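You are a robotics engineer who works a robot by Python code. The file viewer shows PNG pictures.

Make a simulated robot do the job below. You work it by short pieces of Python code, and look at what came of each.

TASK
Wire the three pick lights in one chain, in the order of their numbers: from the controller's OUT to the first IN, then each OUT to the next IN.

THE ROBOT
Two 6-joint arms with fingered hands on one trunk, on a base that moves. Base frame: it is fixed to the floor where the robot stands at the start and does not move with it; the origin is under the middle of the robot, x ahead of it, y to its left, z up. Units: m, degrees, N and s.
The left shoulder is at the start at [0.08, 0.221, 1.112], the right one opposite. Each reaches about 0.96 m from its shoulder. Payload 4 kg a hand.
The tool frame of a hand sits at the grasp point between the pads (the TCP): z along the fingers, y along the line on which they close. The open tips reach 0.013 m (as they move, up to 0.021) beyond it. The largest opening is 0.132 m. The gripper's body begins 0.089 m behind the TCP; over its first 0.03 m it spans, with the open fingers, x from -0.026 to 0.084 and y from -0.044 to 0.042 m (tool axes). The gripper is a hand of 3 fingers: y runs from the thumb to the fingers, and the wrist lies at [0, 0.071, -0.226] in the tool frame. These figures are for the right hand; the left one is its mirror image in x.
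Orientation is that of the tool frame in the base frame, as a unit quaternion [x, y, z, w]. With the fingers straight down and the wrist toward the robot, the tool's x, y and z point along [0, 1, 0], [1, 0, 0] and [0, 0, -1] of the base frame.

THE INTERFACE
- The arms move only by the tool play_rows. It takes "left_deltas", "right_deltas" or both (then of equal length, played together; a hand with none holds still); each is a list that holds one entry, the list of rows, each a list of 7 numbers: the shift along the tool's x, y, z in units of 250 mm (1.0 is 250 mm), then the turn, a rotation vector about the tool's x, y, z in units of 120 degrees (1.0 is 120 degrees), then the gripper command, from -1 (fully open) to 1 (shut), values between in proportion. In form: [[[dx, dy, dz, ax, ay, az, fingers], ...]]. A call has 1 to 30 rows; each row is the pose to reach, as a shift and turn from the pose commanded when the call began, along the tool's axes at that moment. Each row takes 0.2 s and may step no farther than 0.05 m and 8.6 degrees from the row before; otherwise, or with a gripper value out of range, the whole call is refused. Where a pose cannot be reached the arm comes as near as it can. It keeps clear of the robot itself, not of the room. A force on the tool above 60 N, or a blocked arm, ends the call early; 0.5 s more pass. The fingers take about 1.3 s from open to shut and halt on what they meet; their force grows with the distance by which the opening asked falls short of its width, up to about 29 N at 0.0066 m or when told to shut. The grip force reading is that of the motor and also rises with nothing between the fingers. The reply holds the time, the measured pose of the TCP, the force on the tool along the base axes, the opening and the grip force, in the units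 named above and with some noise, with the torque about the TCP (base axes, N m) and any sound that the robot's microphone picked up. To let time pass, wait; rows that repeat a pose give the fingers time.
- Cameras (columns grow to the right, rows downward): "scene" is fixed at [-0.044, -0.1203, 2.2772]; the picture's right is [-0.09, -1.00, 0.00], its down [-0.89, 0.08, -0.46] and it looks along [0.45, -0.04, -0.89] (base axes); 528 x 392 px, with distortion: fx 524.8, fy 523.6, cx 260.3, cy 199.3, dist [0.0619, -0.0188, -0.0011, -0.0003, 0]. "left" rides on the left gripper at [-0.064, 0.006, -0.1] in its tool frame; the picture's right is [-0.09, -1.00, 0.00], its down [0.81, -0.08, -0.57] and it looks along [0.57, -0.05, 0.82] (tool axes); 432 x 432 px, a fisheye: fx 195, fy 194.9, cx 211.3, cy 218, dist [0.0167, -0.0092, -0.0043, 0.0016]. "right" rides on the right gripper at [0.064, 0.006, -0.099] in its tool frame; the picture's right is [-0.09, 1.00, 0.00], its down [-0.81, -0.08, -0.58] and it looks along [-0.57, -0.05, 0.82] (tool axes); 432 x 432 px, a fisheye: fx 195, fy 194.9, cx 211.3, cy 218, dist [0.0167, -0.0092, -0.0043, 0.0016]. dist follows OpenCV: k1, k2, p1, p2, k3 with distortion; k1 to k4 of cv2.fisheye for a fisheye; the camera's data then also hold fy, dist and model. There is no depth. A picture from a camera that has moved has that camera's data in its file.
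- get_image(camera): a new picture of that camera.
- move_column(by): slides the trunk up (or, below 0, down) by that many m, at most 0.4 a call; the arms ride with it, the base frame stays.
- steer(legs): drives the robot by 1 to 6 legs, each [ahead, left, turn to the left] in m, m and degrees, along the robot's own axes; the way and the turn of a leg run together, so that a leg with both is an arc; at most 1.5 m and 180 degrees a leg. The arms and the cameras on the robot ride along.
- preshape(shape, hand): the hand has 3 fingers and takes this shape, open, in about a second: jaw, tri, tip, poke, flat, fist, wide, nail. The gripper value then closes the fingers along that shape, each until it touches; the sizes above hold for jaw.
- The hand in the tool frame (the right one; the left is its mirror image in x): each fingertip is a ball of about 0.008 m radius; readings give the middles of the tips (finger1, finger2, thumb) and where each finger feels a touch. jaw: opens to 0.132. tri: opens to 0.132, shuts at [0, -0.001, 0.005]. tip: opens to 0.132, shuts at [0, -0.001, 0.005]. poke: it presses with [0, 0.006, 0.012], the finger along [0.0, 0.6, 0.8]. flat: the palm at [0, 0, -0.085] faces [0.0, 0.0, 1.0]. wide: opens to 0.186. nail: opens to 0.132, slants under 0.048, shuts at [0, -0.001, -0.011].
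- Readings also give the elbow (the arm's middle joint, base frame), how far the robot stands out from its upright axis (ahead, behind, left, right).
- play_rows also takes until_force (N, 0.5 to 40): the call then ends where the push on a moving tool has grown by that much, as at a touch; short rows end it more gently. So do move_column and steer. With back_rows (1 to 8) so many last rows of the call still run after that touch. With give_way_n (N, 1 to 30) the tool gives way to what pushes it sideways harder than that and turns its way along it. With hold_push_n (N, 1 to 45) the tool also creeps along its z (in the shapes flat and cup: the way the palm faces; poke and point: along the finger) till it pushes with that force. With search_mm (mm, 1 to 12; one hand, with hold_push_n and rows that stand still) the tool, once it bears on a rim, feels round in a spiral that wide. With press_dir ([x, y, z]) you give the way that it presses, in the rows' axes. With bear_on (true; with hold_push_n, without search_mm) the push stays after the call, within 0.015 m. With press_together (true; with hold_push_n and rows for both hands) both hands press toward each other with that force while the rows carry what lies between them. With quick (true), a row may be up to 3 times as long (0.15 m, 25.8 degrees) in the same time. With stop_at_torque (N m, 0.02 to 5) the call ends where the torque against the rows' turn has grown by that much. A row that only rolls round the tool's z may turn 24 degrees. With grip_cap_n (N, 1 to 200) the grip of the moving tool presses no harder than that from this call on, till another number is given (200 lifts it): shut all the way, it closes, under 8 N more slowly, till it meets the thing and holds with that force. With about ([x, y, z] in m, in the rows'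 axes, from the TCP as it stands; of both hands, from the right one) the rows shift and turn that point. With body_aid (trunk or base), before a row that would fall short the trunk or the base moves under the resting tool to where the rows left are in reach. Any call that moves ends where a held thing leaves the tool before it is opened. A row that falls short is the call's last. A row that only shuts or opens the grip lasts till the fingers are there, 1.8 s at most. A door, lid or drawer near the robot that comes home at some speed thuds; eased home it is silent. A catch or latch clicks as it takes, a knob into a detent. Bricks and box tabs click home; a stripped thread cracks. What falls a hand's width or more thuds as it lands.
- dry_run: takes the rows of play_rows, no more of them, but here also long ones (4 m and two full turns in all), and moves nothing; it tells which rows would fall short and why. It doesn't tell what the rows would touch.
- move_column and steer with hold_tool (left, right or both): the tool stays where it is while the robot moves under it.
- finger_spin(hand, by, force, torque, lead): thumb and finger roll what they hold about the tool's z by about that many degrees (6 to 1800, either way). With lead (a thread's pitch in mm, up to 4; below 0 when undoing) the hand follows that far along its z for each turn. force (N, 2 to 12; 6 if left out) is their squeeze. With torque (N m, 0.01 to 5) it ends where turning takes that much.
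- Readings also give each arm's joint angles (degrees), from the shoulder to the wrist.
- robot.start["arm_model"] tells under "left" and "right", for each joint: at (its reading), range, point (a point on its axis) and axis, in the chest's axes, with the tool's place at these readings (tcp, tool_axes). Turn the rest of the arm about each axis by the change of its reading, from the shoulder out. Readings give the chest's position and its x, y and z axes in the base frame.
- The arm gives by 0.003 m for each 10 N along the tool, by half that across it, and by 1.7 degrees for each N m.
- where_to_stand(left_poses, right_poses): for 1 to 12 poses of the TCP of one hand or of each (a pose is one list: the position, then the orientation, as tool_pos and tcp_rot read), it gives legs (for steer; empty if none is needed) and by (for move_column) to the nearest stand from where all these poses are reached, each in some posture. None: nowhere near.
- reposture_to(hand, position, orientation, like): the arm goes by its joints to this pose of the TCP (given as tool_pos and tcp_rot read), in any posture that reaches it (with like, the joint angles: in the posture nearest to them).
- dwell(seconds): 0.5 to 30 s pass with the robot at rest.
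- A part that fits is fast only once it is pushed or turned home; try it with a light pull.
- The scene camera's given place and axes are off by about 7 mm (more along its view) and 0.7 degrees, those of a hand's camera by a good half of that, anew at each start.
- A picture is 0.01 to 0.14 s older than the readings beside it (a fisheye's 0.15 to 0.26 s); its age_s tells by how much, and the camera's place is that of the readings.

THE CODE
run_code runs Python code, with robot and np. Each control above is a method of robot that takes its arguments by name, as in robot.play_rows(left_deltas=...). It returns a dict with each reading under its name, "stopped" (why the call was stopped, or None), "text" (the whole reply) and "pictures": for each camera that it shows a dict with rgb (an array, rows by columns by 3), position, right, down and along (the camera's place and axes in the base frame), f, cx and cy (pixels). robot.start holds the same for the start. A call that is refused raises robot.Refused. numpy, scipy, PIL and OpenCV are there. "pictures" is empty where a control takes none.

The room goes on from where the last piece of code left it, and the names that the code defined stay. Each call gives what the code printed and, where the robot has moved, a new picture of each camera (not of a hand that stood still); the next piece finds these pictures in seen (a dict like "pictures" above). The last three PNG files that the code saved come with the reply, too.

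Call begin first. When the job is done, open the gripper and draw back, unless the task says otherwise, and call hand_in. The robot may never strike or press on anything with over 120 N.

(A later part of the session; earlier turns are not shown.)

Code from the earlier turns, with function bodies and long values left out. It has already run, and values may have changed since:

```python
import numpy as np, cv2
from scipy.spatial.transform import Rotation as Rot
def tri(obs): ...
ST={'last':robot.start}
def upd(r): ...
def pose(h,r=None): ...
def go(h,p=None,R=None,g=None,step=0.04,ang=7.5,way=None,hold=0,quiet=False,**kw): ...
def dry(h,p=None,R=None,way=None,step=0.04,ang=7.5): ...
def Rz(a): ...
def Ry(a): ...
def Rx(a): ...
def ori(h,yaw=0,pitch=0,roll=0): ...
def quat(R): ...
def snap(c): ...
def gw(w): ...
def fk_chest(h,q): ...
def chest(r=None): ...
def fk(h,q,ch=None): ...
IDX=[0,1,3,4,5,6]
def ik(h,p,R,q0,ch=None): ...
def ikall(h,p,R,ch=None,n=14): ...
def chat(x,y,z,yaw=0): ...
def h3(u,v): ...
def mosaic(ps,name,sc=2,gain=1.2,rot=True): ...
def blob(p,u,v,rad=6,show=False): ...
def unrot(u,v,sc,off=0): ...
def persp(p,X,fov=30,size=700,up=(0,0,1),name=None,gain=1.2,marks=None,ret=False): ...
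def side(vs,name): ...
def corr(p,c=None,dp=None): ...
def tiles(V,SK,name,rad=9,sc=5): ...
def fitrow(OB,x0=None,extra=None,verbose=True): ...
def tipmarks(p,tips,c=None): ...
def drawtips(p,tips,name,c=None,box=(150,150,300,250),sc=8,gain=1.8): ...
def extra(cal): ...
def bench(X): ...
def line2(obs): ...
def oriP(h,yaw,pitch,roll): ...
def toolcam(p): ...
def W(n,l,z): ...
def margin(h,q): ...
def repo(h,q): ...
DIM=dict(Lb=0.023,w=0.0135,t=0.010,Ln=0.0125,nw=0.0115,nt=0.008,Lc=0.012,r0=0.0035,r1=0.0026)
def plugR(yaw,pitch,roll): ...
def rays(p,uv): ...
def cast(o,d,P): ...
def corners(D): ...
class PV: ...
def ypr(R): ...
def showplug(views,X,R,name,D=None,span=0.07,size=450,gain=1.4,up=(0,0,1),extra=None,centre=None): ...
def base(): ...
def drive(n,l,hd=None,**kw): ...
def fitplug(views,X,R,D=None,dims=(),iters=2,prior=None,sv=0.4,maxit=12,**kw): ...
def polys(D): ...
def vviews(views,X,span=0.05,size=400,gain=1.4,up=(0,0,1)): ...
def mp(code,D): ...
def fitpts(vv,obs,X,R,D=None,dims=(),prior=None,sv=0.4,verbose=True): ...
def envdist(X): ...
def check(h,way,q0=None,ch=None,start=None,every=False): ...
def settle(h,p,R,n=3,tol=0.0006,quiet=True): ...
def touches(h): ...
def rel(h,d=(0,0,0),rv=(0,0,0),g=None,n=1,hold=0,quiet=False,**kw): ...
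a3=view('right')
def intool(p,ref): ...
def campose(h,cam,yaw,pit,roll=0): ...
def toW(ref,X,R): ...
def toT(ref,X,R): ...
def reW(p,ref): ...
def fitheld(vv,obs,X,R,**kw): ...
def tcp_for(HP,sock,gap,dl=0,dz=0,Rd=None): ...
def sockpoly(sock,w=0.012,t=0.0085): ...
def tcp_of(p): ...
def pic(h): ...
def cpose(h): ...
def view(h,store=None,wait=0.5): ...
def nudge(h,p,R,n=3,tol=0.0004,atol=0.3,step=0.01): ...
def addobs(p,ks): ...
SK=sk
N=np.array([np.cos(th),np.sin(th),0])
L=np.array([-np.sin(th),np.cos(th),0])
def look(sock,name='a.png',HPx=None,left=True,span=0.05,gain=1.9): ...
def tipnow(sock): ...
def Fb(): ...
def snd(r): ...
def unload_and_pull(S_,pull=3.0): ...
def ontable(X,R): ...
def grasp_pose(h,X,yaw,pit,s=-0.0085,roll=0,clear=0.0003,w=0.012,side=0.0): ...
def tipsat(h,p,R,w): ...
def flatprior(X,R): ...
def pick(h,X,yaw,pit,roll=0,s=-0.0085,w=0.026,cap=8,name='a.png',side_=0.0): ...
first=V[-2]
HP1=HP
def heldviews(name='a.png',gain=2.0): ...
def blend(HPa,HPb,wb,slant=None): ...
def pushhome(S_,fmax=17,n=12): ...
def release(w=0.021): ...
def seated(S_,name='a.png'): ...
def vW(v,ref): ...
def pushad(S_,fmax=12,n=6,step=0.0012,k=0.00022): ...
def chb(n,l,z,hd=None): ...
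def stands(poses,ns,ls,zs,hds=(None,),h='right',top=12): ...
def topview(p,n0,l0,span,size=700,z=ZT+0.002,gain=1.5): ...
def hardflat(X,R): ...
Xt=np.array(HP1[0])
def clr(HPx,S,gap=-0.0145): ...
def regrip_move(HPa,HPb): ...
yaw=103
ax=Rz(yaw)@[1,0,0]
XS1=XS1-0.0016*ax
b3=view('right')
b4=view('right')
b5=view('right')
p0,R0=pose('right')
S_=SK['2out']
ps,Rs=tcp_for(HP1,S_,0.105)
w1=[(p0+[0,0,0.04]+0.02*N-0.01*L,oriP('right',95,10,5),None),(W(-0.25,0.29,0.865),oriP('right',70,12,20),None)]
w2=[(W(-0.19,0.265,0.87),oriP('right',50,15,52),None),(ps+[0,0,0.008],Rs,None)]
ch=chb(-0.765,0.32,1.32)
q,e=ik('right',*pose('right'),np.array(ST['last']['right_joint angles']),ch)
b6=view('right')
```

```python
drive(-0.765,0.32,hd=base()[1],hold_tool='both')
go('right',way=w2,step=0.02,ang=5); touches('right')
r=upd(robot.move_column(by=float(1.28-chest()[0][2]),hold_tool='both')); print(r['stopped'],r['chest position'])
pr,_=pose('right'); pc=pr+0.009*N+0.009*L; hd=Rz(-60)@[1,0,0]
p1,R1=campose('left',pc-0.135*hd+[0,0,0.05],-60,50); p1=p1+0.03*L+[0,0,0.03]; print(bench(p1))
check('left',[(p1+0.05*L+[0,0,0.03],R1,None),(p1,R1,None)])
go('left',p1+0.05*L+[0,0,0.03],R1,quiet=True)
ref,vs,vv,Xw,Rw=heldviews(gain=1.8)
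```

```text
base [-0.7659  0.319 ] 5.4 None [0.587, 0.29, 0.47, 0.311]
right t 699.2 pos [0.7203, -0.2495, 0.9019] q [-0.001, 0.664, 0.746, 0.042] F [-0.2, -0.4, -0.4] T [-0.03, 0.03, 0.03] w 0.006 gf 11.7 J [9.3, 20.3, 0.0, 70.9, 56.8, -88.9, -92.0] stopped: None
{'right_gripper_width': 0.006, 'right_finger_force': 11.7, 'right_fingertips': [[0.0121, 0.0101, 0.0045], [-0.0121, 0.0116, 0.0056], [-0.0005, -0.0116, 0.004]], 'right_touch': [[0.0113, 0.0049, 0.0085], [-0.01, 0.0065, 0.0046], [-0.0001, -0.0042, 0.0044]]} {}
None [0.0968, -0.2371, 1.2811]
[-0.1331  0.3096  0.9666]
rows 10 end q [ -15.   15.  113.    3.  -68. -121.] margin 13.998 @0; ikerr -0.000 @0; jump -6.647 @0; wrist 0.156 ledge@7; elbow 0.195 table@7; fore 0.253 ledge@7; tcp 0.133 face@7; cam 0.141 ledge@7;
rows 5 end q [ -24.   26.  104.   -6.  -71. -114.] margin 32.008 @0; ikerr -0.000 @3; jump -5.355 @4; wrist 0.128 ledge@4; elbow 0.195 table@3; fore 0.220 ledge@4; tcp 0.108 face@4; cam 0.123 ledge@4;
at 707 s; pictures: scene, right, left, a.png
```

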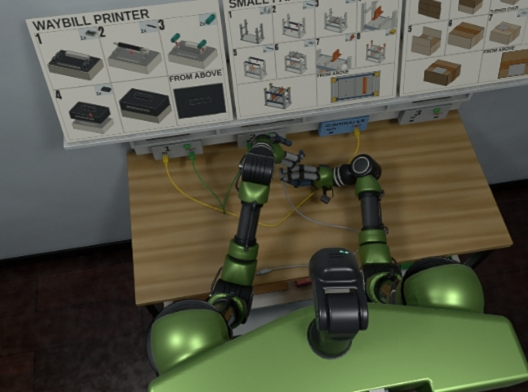

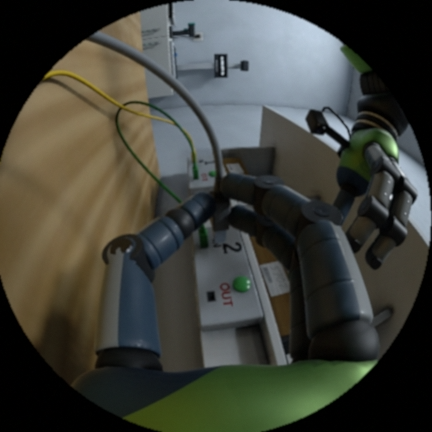

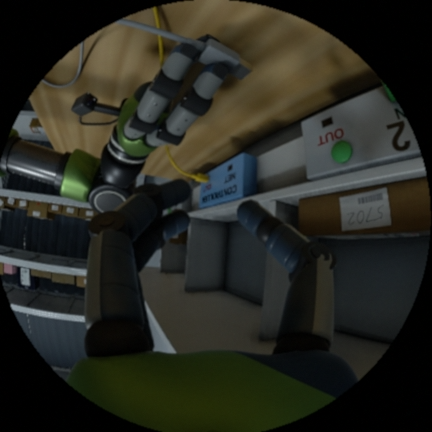

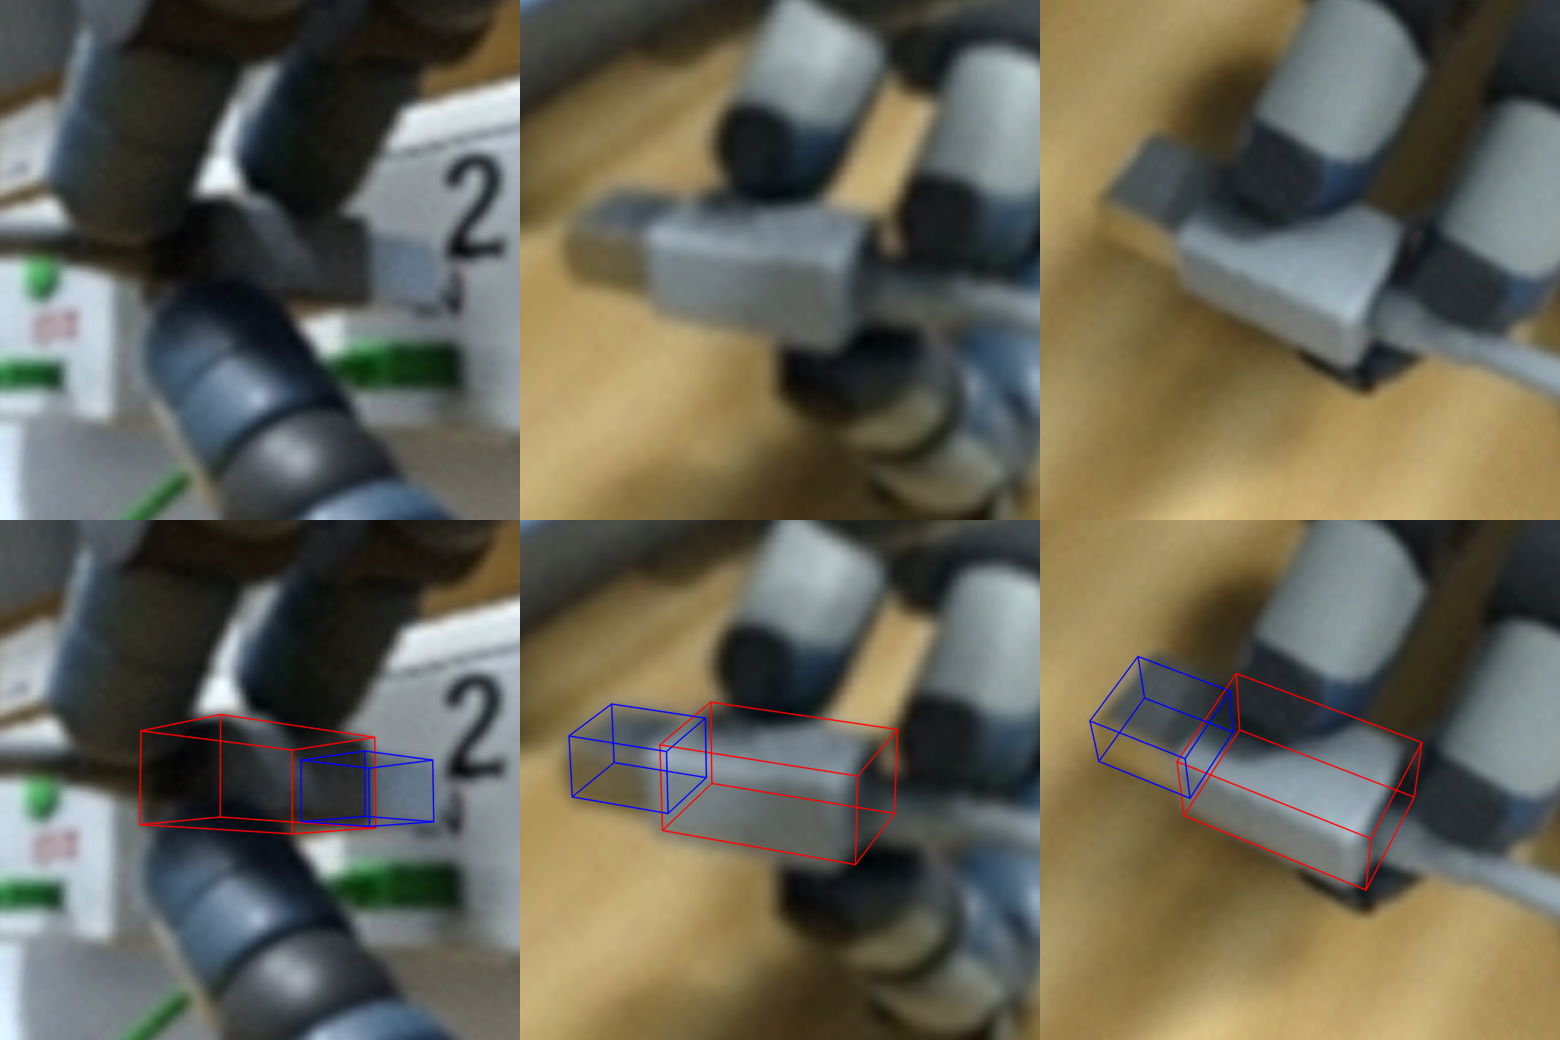

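```python
obs=[{'bf-+':(368,218),'bf--':(370,303),'nf-+':(432,238),'nf--':(434,300),'br+-':(143,297)},
{'bf++':(128,232),'bf+-':(132,312),'br++':(328,262),'br+-':(328,350),'br-+':(352,215),'bf-+':(180,190),'nf++':(52,222),'nf+-':(54,278),'nf-+':(102,188)},
{'bf++':(138,238),'bf+-':(143,285),'br++':(320,320),'br+-':(316,368),'br-+':(364,222),'nf++':(66,192),'nf-+':(115,135)}]
X,R=fitheld(vv,obs,Xw,Rw)
HPfit=toT(ref,X,R); print(HPfit,'slant',np.degrees(np.arcsin(HPfit[1][2,0])))
showplug(vs,X,R,'a.png',span=0.06,size=520,gain=1.8)
def barrel(q,ch=None):
    pts=fk('right',q,ch)[2]; w=pts[5]; f=pts[5]-pts[4]; f/=np.linalg.norm(f); j6=pts[6]-pts[5]; j6/=np.linalg.norm(j6); a=np.cross(f,j6); a/=np.linalg.norm(a)
    return w,a,f,j6
def cyl(P,c,a,r,h):
    d=P-c; ax=abs(d@a); rad=np.sqrt(max(d@d-ax*ax,0)); u=np.array([rad-r,ax-h]); return np.linalg.norm(np.maximum(u,0))+min(u.max(),0)
def coutclr(p,R,ch=None):
    q,e=ik('right',p,R,np.array([8,45,0,35,58,-85,-97.]),ch); w,a,f,j6=barrel(q,ch)
    w=p+R@[0,.071,-.226]
    P=[(SK['cout']-0.036*N,0.003),(SK['cout']-0.030*N,0.0035)]+[(SK['cout']-0.0235*N+s*0.007*L+[0,0,0.005],0) for s in(1,-1)]
    c1=min(cyl(x,w,a,0.039,0.041)-r for x,r in P); c2=min(cyl(x,w+0.035*j6,j6,0.036,0.035)-r for x,r in P)
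    return dict(q=np.round(q[IDX]).tolist(),e=round(e,4),wrist=np.round(bench(w),3).tolist(),barrel=round(c1*1e3,1),j6=round(c2*1e3,1))
for z in (1.255,1.28):
  for sl in (6,8,10,13):
    for gap in (-0.006,-0.0135): print(z,sl,gap,coutclr(*tcp_for(blend(HPfit,HP1,0.3,slant=sl),S_,gap),chb(-0.766,0.319,z,5.4)))
```

```text
X [ 0.7313 -0.2404  0.903 ] ypr [  2.3  -0.5 179.6] {} rms mm 0.55 sd mm [0.6 0.7 0.6] sd deg [1.  0.5 0.6] dv [-0.1 -0.7 -0.6  0.2  0.3 -0.5]
own-camera shift mm [-0.2931 -0.7148]
(array([-0.0092,  0.0003,  0.0105]), array([[-0.9928,  0.1   , -0.0656],
       [-0.0773, -0.1181,  0.99  ],
       [ 0.0912,  0.988 ,  0.1249]])) slant 5.23490911689184
1.255 6 -0.006 {'q': [7.0, 49.0, 30.0, 58.0, -83.0, -103.0], 'e': 0.0, 'wrist': [-0.057, 0.02, 0.935], 'barrel': np.float64(-5.3), 'j6': np.float64(10.2)}
1.255 6 -0.0135 {'q': [7.0, 53.0, 21.0, 58.0, -80.0, -106.0], 'e': 0.0, 'wrist': [-0.05, 0.02, 0.935], 'barrel': np.float64(-7.2), 'j6': np.float64(7.6)}
1.255 8 -0.006 {'q': [7.0, 45.0, 37.0, 58.0, -83.0, -99.0], 'e': 0.0, 'wrist': [-0.066, 0.021, 0.935], 'barrel': np.float64(-4.2), 'j6': np.float64(14.9)}
1.255 8 -0.0135 {'q': [7.0, 48.0, 31.0, 58.0, -81.0, -101.0], 'e': 0.0, 'wrist': [-0.058, 0.021, 0.935], 'barrel': np.float64(-4.7), 'j6': np.float64(11.3)}
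1.255 10 -0.006 {'q': [7.0, 42.0, 42.0, 57.0, -82.0, -96.0], 'e': 0.0, 'wrist': [-0.074, 0.023, 0.935], 'barrel': np.float64(2.6), 'j6': np.float64(20.4)}
1.255 10 -0.0135 {'q': [7.0, 45.0, 37.0, 58.0, -81.0, -97.0], 'e': 0.0, 'wrist': [-0.067, 0.023, 0.935], 'barrel': np.float64(-3.4), 'j6': np.float64(16.1)}
1.255 13 -0.006 {'q': [7.0, 39.0, 48.0, 57.0, -81.0, -92.0], 'e': 0.0, 'wrist': [-0.086, 0.026, 0.935], 'barrel': np.float64(13.4), 'j6': np.float64(29.8)}
1.255 13 -0.0135 {'q': [7.0, 41.0, 45.0, 57.0, -80.0, -93.0], 'e': 0.0, 'wrist': [-0.079, 0.026, 0.935], 'barrel': np.float64(6.9), 'j6': np.float64(24.8)}
1.28 6 -0.006 {'q': [7.0, 55.0, 12.0, 59.0, -76.0, -112.0], 'e': 0.0105, 'wrist': [-0.057, 0.02, 0.935], 'barrel': np.float64(-4.7), 'j6': np.float64(10.2)}
1.28 6 -0.0135 {'q': [7.0, 56.0, 12.0, 59.0, -75.0, -111.0], 'e': 0.0361, 'wrist': [-0.05, 0.02, 0.935], 'barrel': np.float64(-7.7), 'j6': np.float64(7.4)}
1.28 8 -0.006 {'q': [7.0, 49.0, 25.0, 59.0, -78.0, -106.0], 'e': 0.0, 'wrist': [-0.066, 0.021, 0.935], 'barrel': np.float64(-0.0), 'j6': np.float64(14.9)}
1.28 8 -0.0135 {'q': [7.0, 55.0, 12.0, 60.0, -75.0, -111.0], 'e': 0.007, 'wrist': [-0.058, 0.021, 0.935], 'barrel': np.float64(-3.7), 'j6': np.float64(11.3)}
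1.28 10 -0.006 {'q': [7.0, 45.0, 33.0, 58.0, -79.0, -101.0], 'e': 0.0, 'wrist': [-0.074, 0.023, 0.935], 'barrel': np.float64(6.1), 'j6': np.float64(20.4)}
1.28 10 -0.0135 {'q': [7.0, 48.0, 26.0, 59.0, -77.0, -104.0], 'e': 0.0, 'wrist': [-0.067, 0.023, 0.935], 'barrel': np.float64(0.6), 'j6': np.float64(16.1)}
1.28 13 -0.006 {'q': [7.0, 40.0, 41.0, 58.0, -78.0, -96.0], 'e': 0.0, 'wrist': [-0.086, 0.026, 0.935], 'barrel': np.float64(16.5), 'j6': np.float64(29.8)}
1.28 13 -0.0135 {'q': [7.0, 43.0, 37.0, 58.0, -77.0, -98.0], 'e': 0.0, 'wrist': [-0.079, 0.026, 0.935], 'barrel': np.float64(10.2), 'j6': np.float64(24.8)}
at 707 s; pictures: a.png
```

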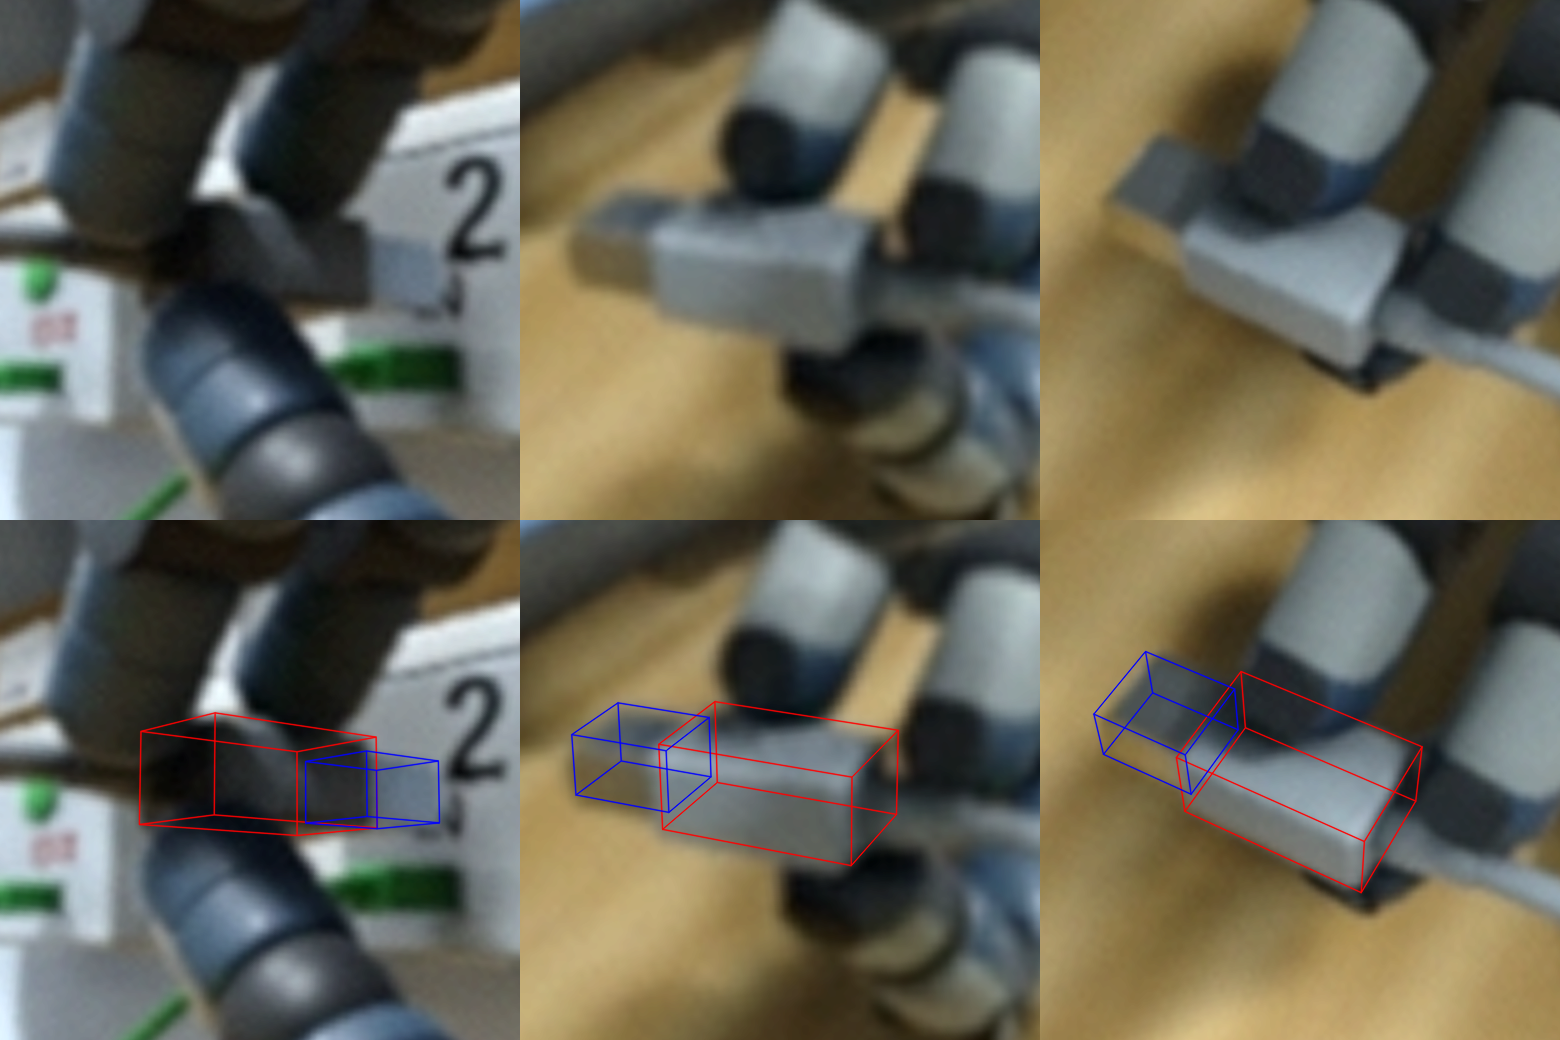

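```python
def keep_tip(HPf,Rn):
    e=DIM['Lb']/2+DIM['Ln']; return (HPf[0]+HPf[1][:,0]*e-Rn[:,0]*e,Rn)
Rn=blend(HPfit,HP1,0.3,slant=10.5)[1]@Rx(2.0)
HP=keep_tip(HPfit,Rn); print(HP)
r=upd(robot.move_column(by=float(1.29-chest()[0][2]),hold_tool='both'))
for gap in (0.012,0,-0.006): print(gap,coutclr(*tcp_for(HP,S_,gap)))
print(clr(HP,S_,-0.006))
pl,Rl=pose('left'); check('left',[(pl+0.03*N+[0,0,0.004],Rl,None)])
```

```text
(array([-0.0096,  0.0005,  0.0083]), array([[-0.9798,  0.1879, -0.0692],
       [-0.0842, -0.0733,  0.9938],
       [ 0.1817,  0.9795,  0.0876]]))
0.012 {'q': [8.0, 36.0, 49.0, 55.0, -82.0, -95.0], 'e': 0.0, 'wrist': [-0.094, 0.027, 0.943], 'barrel': np.float64(24.1), 'j6': np.float64(39.8)}
0 {'q': [8.0, 40.0, 43.0, 56.0, -80.0, -97.0], 'e': 0.0, 'wrist': [-0.082, 0.027, 0.943], 'barrel': np.float64(14.2), 'j6': np.float64(31.9)}
-0.006 {'q': [7.0, 41.0, 40.0, 56.0, -80.0, -98.0], 'e': 0.0, 'wrist': [-0.076, 0.027, 0.943], 'barrel': np.float64(9.7), 'j6': np.float64(28.4)}
{'tip': [-9, 253, 906], 'f30': [-14, 218, 921], 'f60': [-19, 187, 928], 'f90': [-23, 159, 926], 'body': [-27, 113, 882], 'wrist': [-76, 27, 943]}
rows 1 end q [ -23.   29.   98.   -5.  -68. -115.] margin 46.639 @0; ikerr -0.000 @0; jump -6.483 @0; wrist 0.098 ledge@0; elbow 0.208 table@0; fore 0.192 ledge@0; tcp 0.078 face@0; cam 0.111 face@0;
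at 707 s; pictures: scene
```

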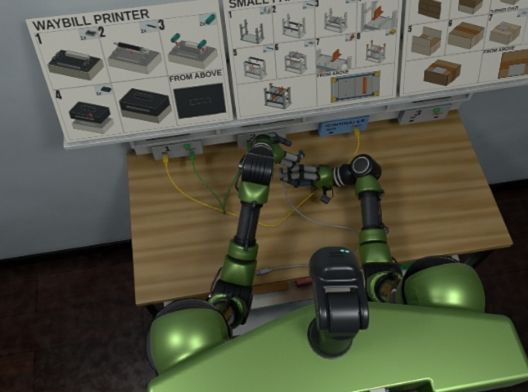

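```python
print(ST['last']['chest position'],ST['last']['text'][:200])
go('left',pl+0.03*N+[0,0,0.004],Rl,quiet=True)
p_,R_=tcp_for(HP,S_,0.012); p2,R2=tcp_for(HP,S_,0.04)
go('right',way=[(p2+[0,0,0.006],R2,None),(p_,R_,None)],step=0.012,ang=4,hold=2); print(ST['last']['chest position'])
print(tipnow(S_)); touches('right')
vs=look(S_)
side(vviews([vs[1],snap('scene')],SK['cout']-0.05*N+0.02*L,0.25,600,1.9),'b.png')
```

```text
[0.0969, -0.2372, 1.2869] clock: 707.5
left_tool_pos: [0.7549, -0.2715, 1.0002]
left_tcp_rot: [0.791, -0.456, 0.352, 0.205]
left_wrist_force: [0.4, -0.3, 0.7]
left_ft_torque: [-0.05, 0.0, 0.01]
left_gripper_width: 0.03
left_fi
right t 710.6 pos [0.8141, -0.2418, 0.8918] q [0.008, 0.676, 0.735, 0.061] F [-1.3, -0.5, -0.7] T [0.03, 0.0, -0.01] w 0.006 gf 12.1 J [7.7, 36.1, 0.0, 50.0, 55.2, -82.3, -94.6] stopped: None
[0.0981, -0.2387, 1.2869]
(array([-10.5641,  -2.2014,   0.7242]), array([  5.2,   0.2, 179.8]))
{'right_gripper_width': 0.006, 'right_finger_force': 12.1, 'right_fingertips': [[0.0121, 0.0101, 0.0045], [-0.0121, 0.0116, 0.0056], [-0.0005, -0.0116, 0.004]], 'right_touch': [[0.0109, 0.0047, 0.008], [-0.0114, 0.0068, 0.0056], [0.0006, -0.0032, 0.0051]]} {}
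tip - socket (n,l,z) mm [-10.4  -2.2   0.6] ypr [  5.2   0.1 179.8] F [-0.1, 0.4, -0.1]
at 711 s; pictures: scene, right, left, a.png, b.png
```

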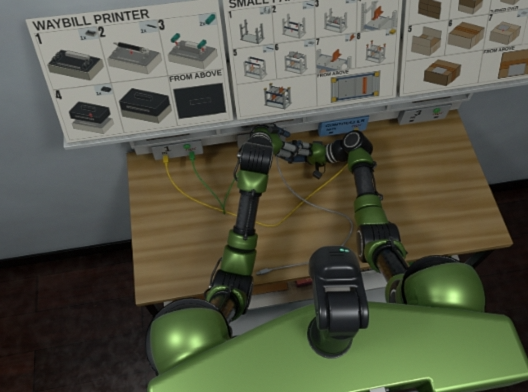

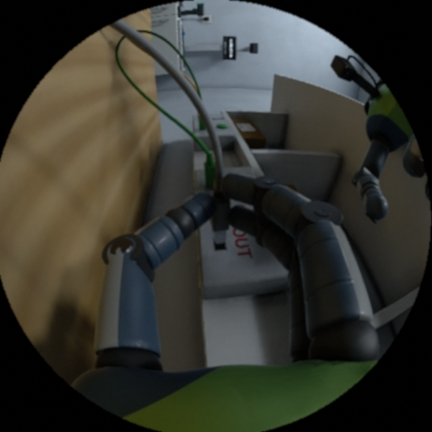

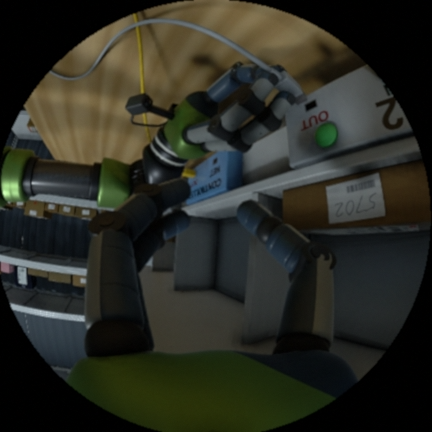

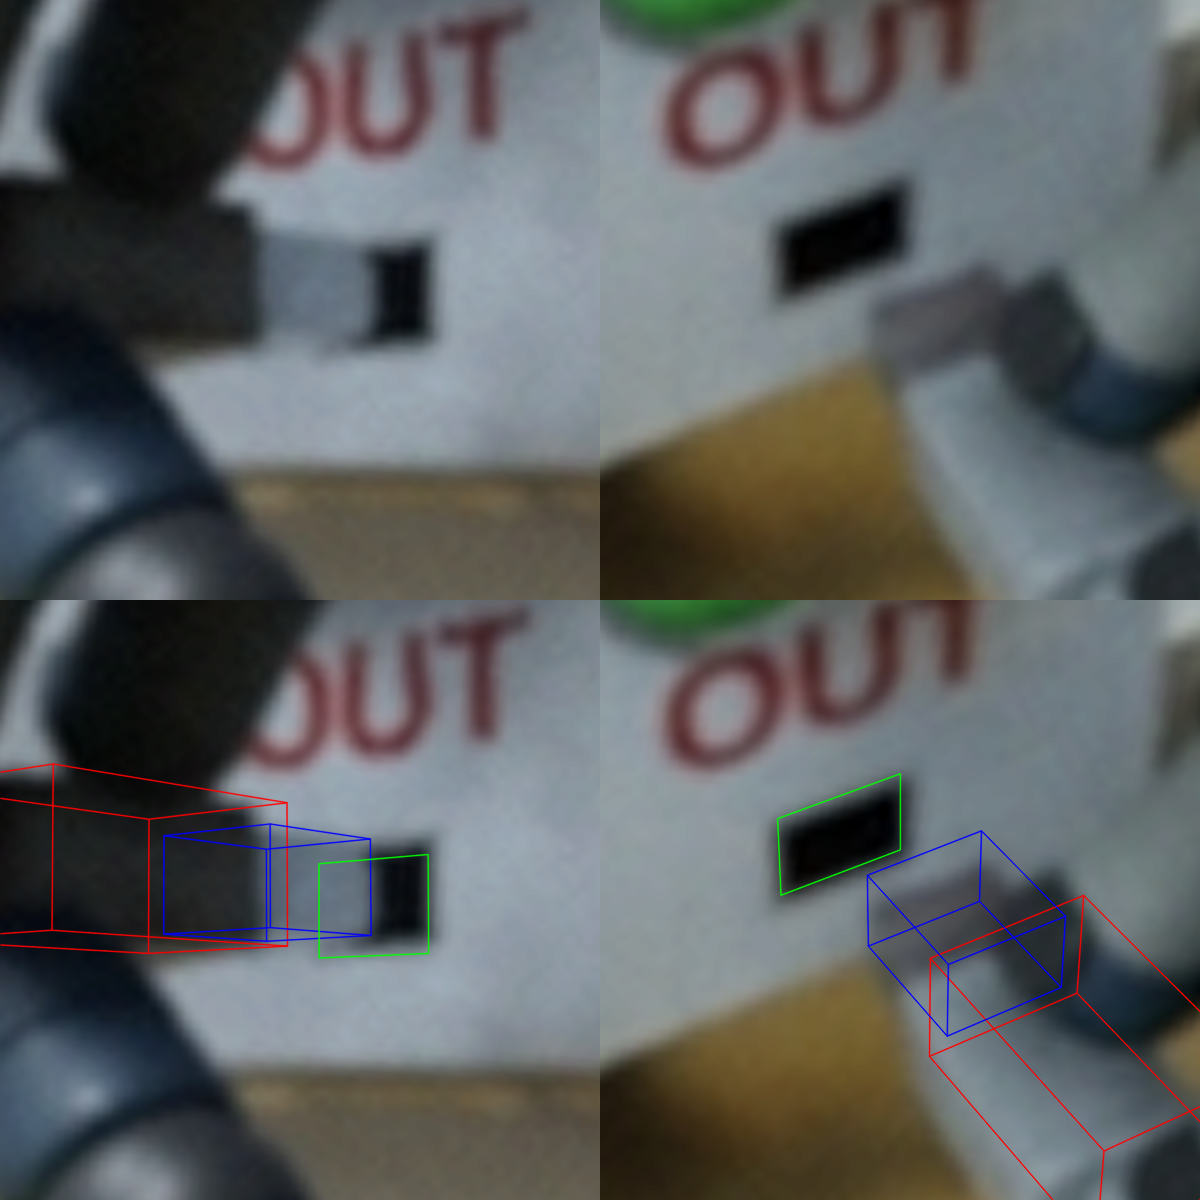

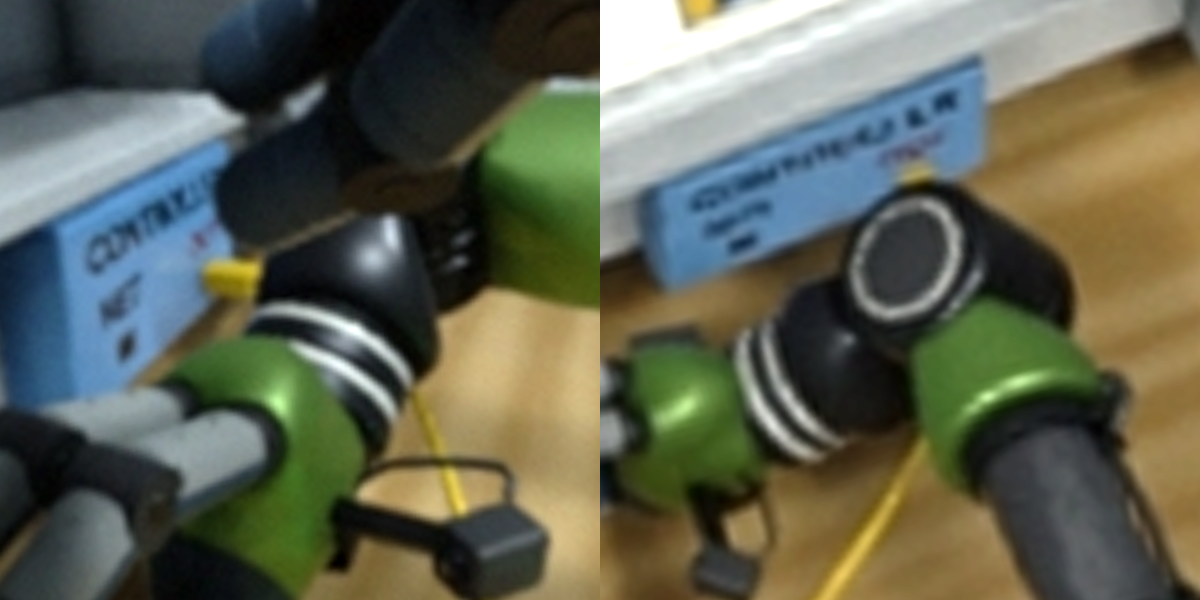

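```python
rel('right',0.0075*N+0.0022*L+[0,0,0.0004],n=4,hold=2,quiet=True,until_force=2)
print(tipnow(S_),Fb())
vs=look(S_,span=0.04)
```

```text
(array([-3.4365, -0.2365, -0.8699]), array([  5.1,   0.1, 179.8])) [ 0.1 -0.  -0.4]
tip - socket (n,l,z) mm [-3.3 -0.3 -0.8] ypr [  5.1   0.1 179.8] F [0.0, -0.1, 0.6]
at 713 s; pictures: scene, right, a.png
```

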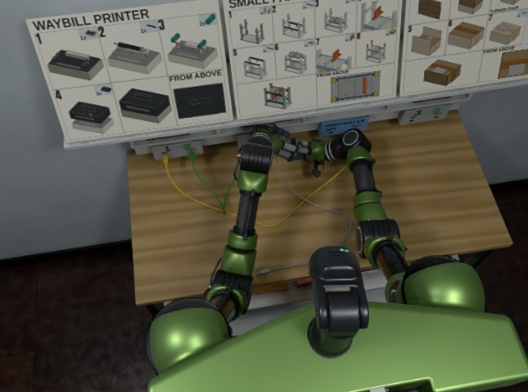

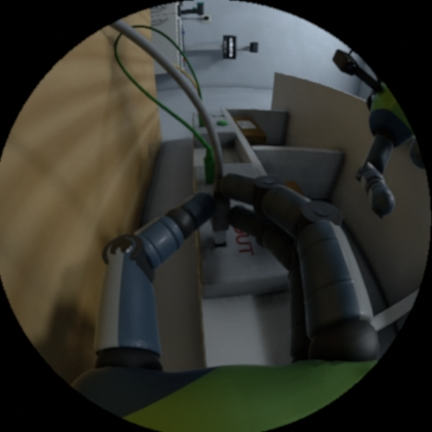

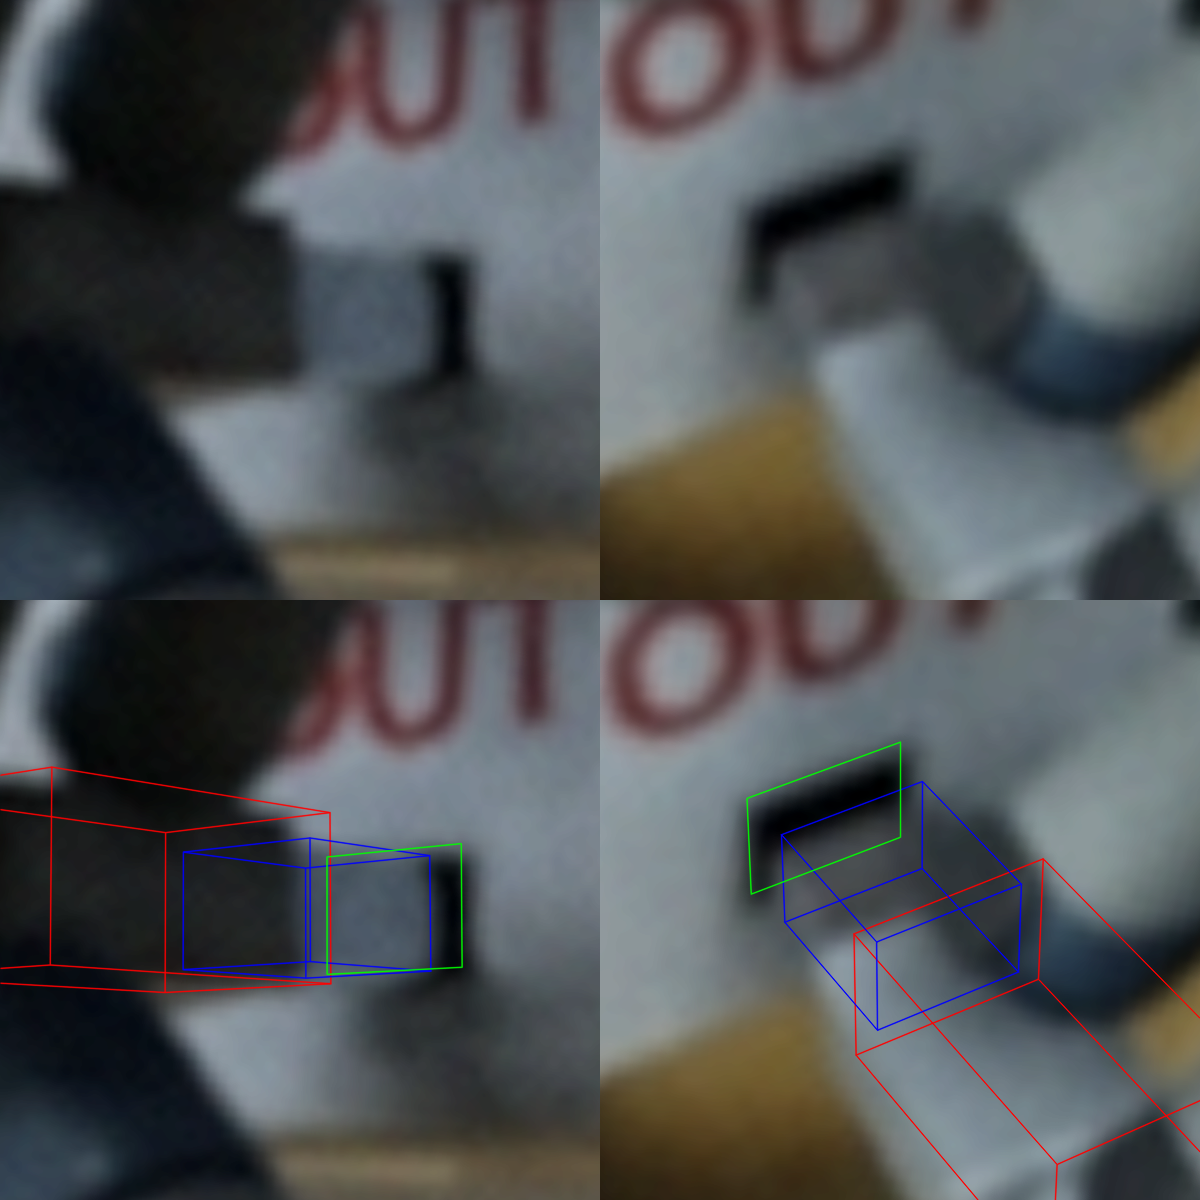

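```python
rel('right',g=1.0,hold=2,grip_cap_n=16,quiet=True)
for i in range(4):
    r=rel('right',0.0017*N,n=2,hold=2,quiet=True,until_force=4); print(np.round(tipnow(S_)[0],1),Fb(),r['right_ft_torque'],r['right_finger_force'],r['stopped']); snd(r)
    if r['stopped'] or Fb()[0]<-3: break
pushad(S_,fmax=10,n=3); touches('right')
vs=look(S_,span=0.04)
side(vviews([vs[1],snap('scene')],SK['cout']-0.05*N+0.02*L,0.25,600,1.9),'b.png')
```

```text
[-1.6  0.7  0.7] [-1.  -0.7  0. ] [0.03, 0.0, 0.05] 15.9 None
[1.3 1.8 0.8] [-0.2 -0.4  0. ] [-0.04, -0.01, -0.01] 16.0 None
[1.9 1.1 0.8] [-3.1  0.6  0. ] [0.0, 0.0, 0.02] 16.0 None
[2.  1.2 0.9] [  5.3   0.1 179.8] [-5.   0.5  0.2] [-0.01, -0.02, 0.05] 15.9 None
[1.2 1.4 1.4] [  5.4   0.1 179.9] [-8.7 -0.8  0.8] [-0.02, -0.03, 0.08] 15.5 None
[1.4 1.3 1.3] [  5.5   0.  180. ] [-10.6  -0.9   1.1] [0.0, -0.03, 0.09] 15.4 None
{'right_gripper_width': 0.0064, 'right_finger_force': 15.4, 'right_fingertips': [[0.0126, 0.0087, 0.0044], [-0.0126, 0.0128, 0.0064], [0.0001, -0.0095, 0.0027]], 'right_touch': [[0.0107, 0.0046, 0.0081], [-0.0111, 0.0067, 0.0051], [-0.0013, -0.0031, 0.0038]]} {}
tip - socket (n,l,z) mm [1.4 1.5 1.3] ypr [  5.5   0.  180. ] F [-10.7, -3.0, 0.3]
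at 721 s; pictures: scene, right, a.png, b.png
```

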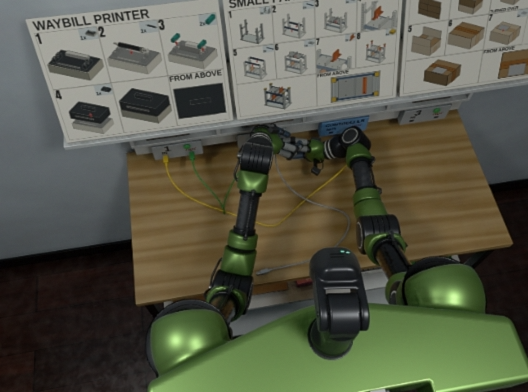

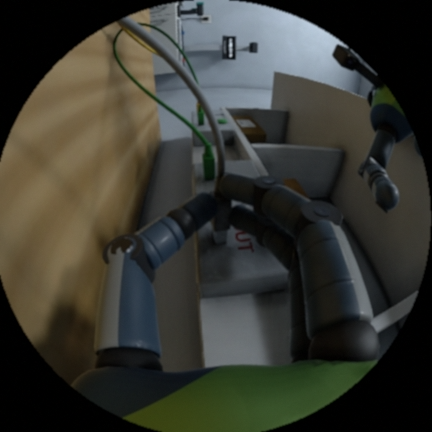

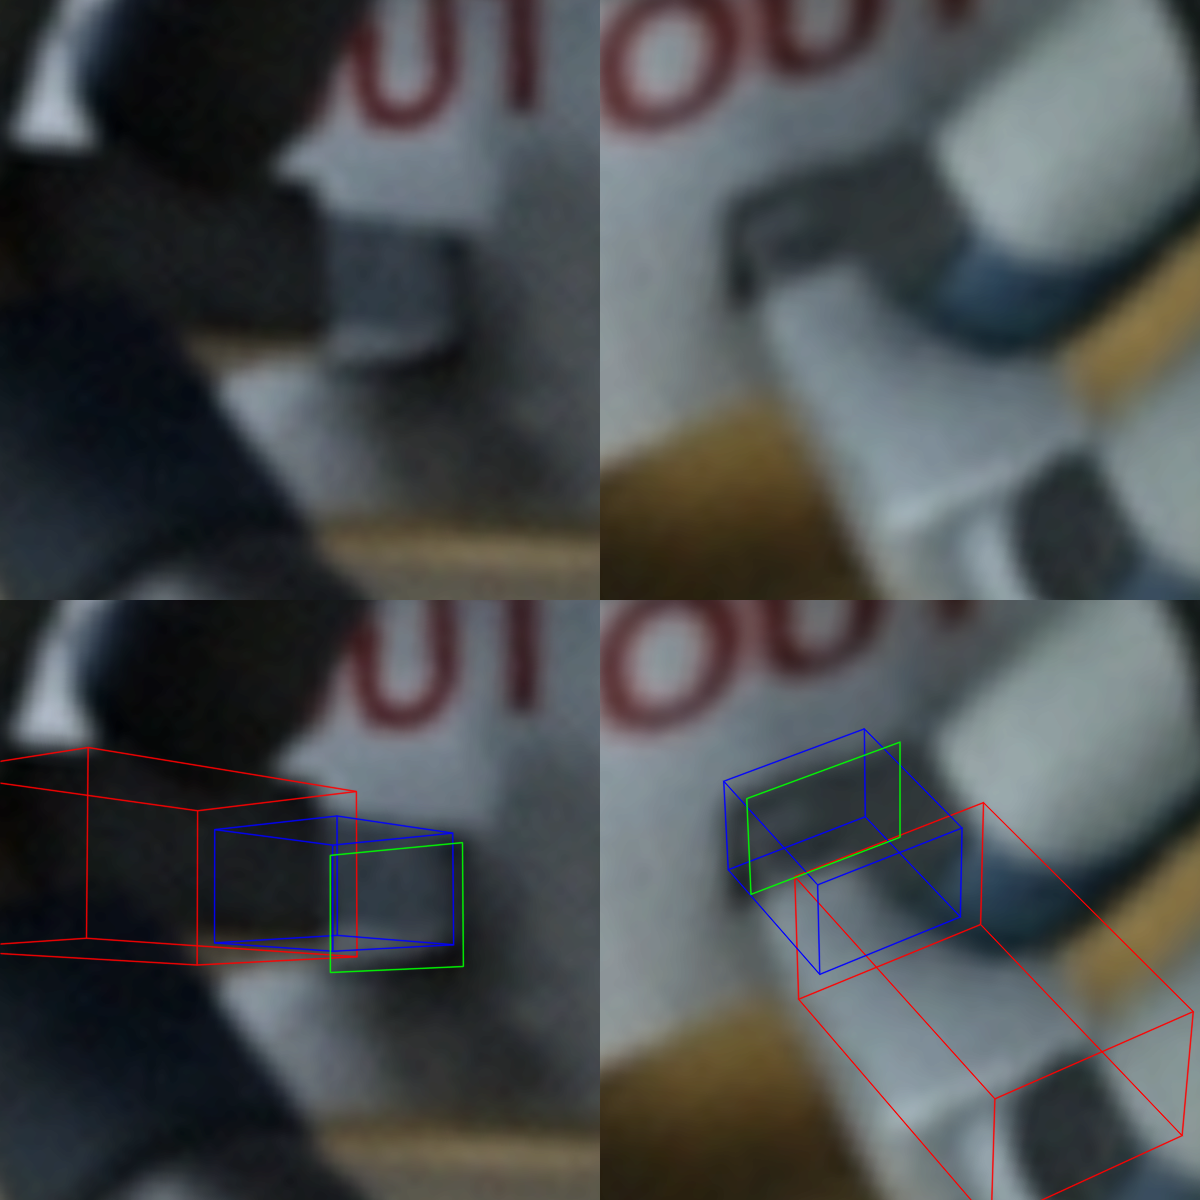

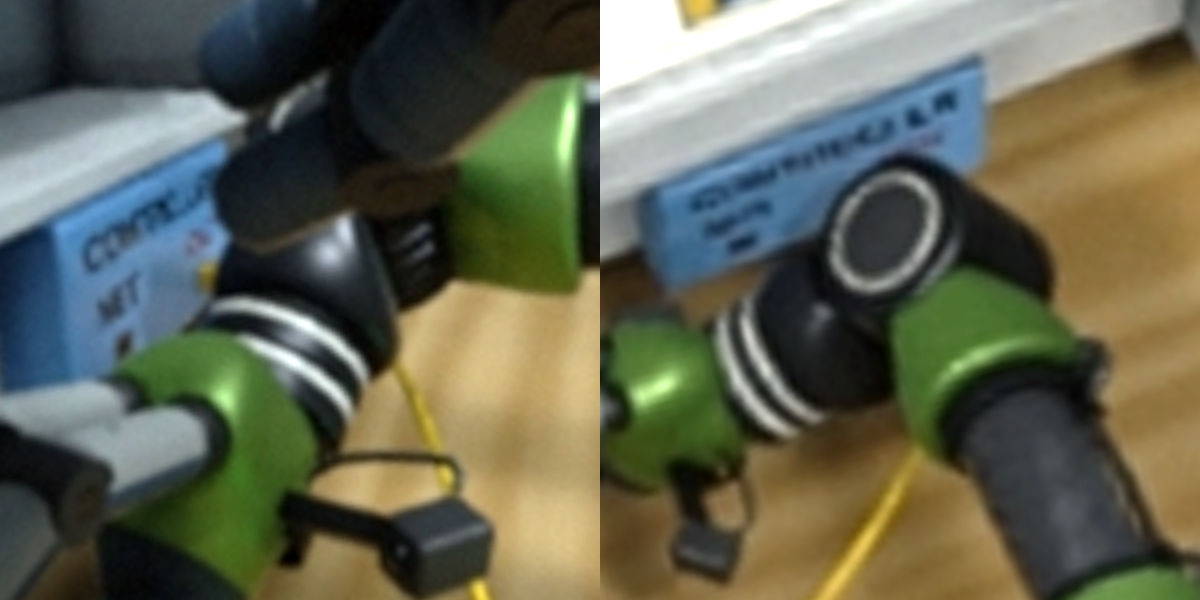

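```python
rel('right',-0.0035*N,n=3,hold=3,quiet=True); print(tipnow(S_),Fb())
def rot_about_tip(rv,HPx=None):
    p0,R0=pose('right'); X,R=toW((p0,R0),*(HPx or HP)); tip=X+R[:,0]*(DIM['Lb']/2+DIM['Ln'])
    Q=Rot.from_rotvec(np.radians(rv)).as_matrix(); return tip+Q@(p0-tip)-p0,np.array(rv)
p0,R0=pose('right'); print('wrist z',(p0+R0@[0,.071,-.226])[2])
d,rv=rot_about_tip(2.0*N); Q=Rot.from_rotvec(np.radians(rv)).as_matrix(); print('after',(p0+d+Q@R0@[0,.071,-.226])[2])
print(coutclr(p0+d+0.008*N,Q@R0))
vs=look(S_,span=0.04); touches('right')
```

```text
(array([0.9922, 0.9794, 1.4917]), array([  5.4,   0.1, 179.9])) [-4.2  0.7 -0.1]
wrist z 0.9438281956072442
after 0.9356579937179511
{'q': [7.0, 44.0, 34.0, 58.0, -78.0, -101.0], 'e': 0.0, 'wrist': [-0.071, 0.027, 0.936], 'barrel': np.float64(3.7), 'j6': np.float64(21.6)}
tip - socket (n,l,z) mm [1.  0.9 1.5] ypr [  5.3   0.1 179.9] F [-3.1, 0.0, 0.2]
{'right_gripper_width': 0.0064, 'right_finger_force': 16.4, 'right_fingertips': [[0.0126, 0.0087, 0.0044], [-0.0126, 0.0128, 0.0064], [0.0001, -0.0095, 0.0027]], 'right_touch': [[0.0115, 0.0046, 0.0086], [-0.011, 0.0075, 0.0051], [-0.0016, -0.004, 0.0044]]} {}
at 723 s; pictures: scene, a.png
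```

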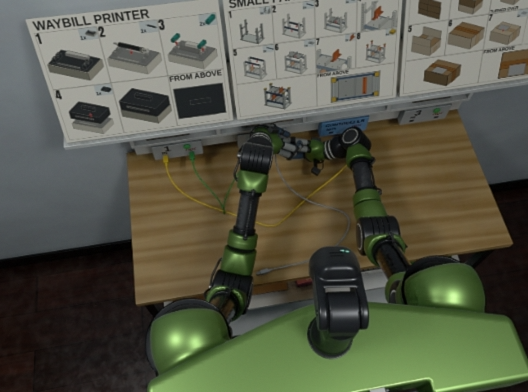

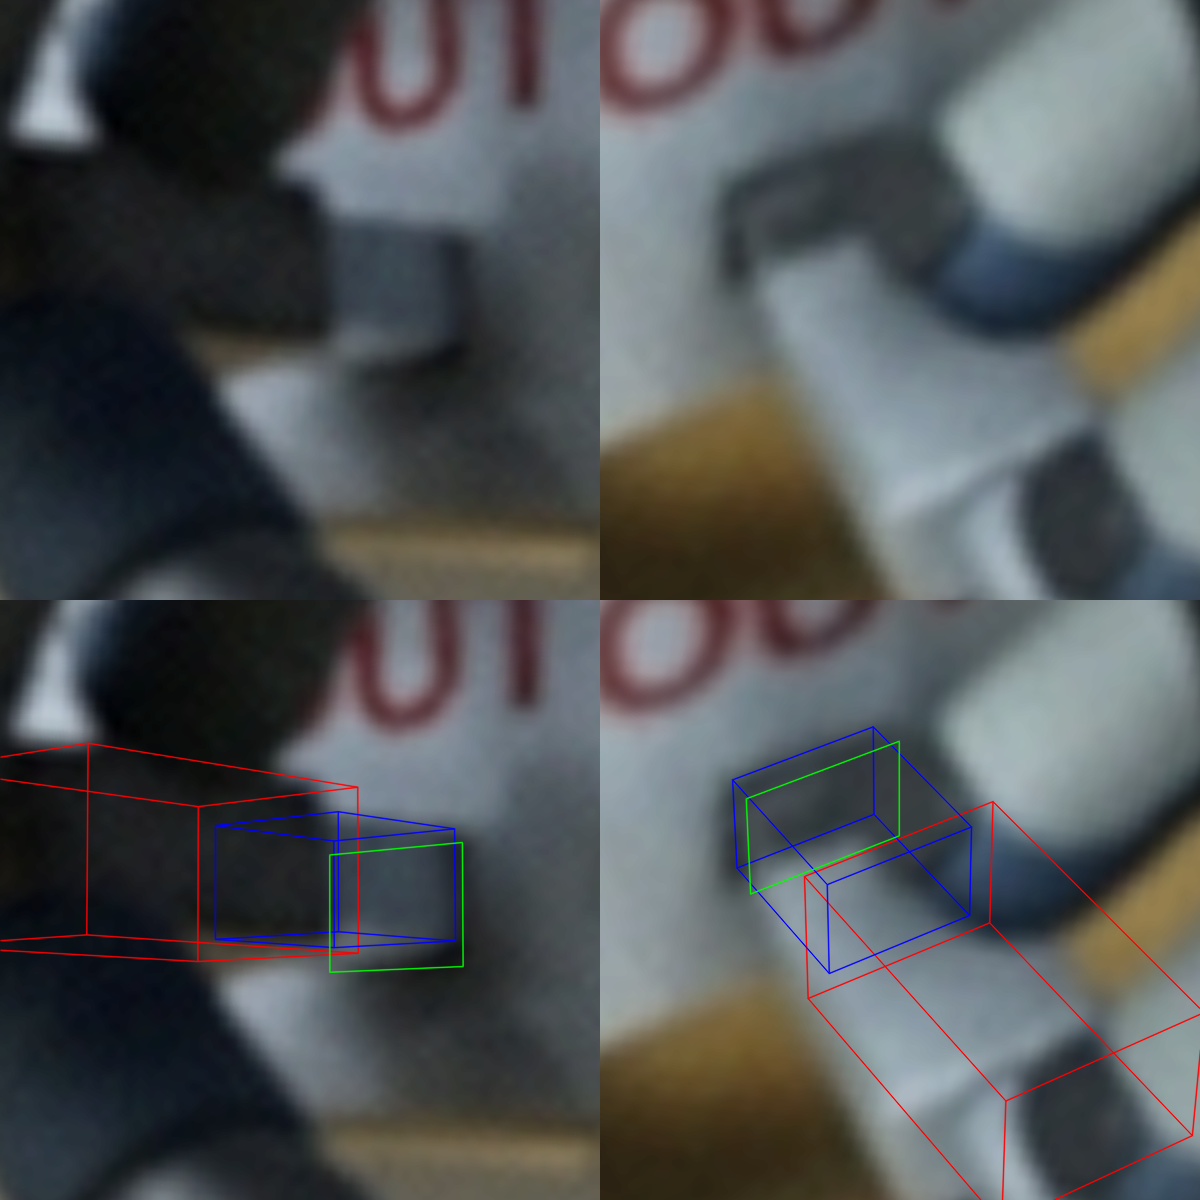

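```python
rel('right',-0.001*N,hold=1,quiet=True)
d,rv=rot_about_tip(3.5*N)
r=rel('right',d+[0,0,-0.0003],rv,n=5,hold=2,quiet=True,until_force=5); print(tipnow(S_),Fb(),r['stopped'])
HP=keep_tip(HP,HP[1]@Rx(-3.5)); print(tipnow(S_))
pushad(S_,fmax=9,n=4); touches('right')
p0,R0=pose('right'); print(coutclr(p0,R0))
vs=look(S_,span=0.04)
side(vviews([vs[1],snap('scene')],SK['cout']-0.05*N+0.02*L,0.25,600,1.9),'b.png')
```

```text
(array([0.987 , 1.6398, 1.5635]), array([ 5.2, -0.1,  3.3])) [-2.1  0.6  1.2] None
(array([0.987 , 1.6398, 1.5635]), array([  5.2,  -0.1, 179.8]))
[1.3 2.  1.6] [  5.3  -0.1 179.8] [-4.4  0.1  2. ] [-0.01, -0.03, 0.04] 16.1 None
[1.9 0.7 2.8] [  5.2  -0.1 179.9] [-4.9  0.4  2.1] [0.05, -0.05, 0.04] 15.9 None
[1.5 2.4 2.6] [  5.4   0.  179.8] [-7.9  0.3  1.8] [0.01, 0.0, 0.09] 16.1 None
[3.  1.8 1.5] [  5.6  -0.2 179.9] [-11.1   0.5   2.9] [0.05, -0.01, 0.1] 15.9 None
{'right_gripper_width': 0.0057, 'right_finger_force': 15.9, 'right_fingertips': [[0.0117, 0.0082, 0.0039], [-0.0123, 0.0135, 0.007], [0.0006, -0.0072, 0.0015]], 'right_touch': [[0.0103, 0.0062, 0.0104], [-0.011, 0.0077, 0.0061], [-0.001, -0.0019, 0.0052]]} {}
{'q': [7.0, 42.0, 37.0, 60.0, -79.0, -100.0], 'e': 0.0, 'wrist': [-0.078, 0.027, 0.93], 'barrel': np.float64(9.1), 'j6': np.float64(22.4)}
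tip - socket (n,l,z) mm [3.  1.9 1.5] ypr [  5.6  -0.2 179.9] F [-11.2, -0.5, 2.9]
at 731 s; pictures: scene, right, a.png, b.png
```

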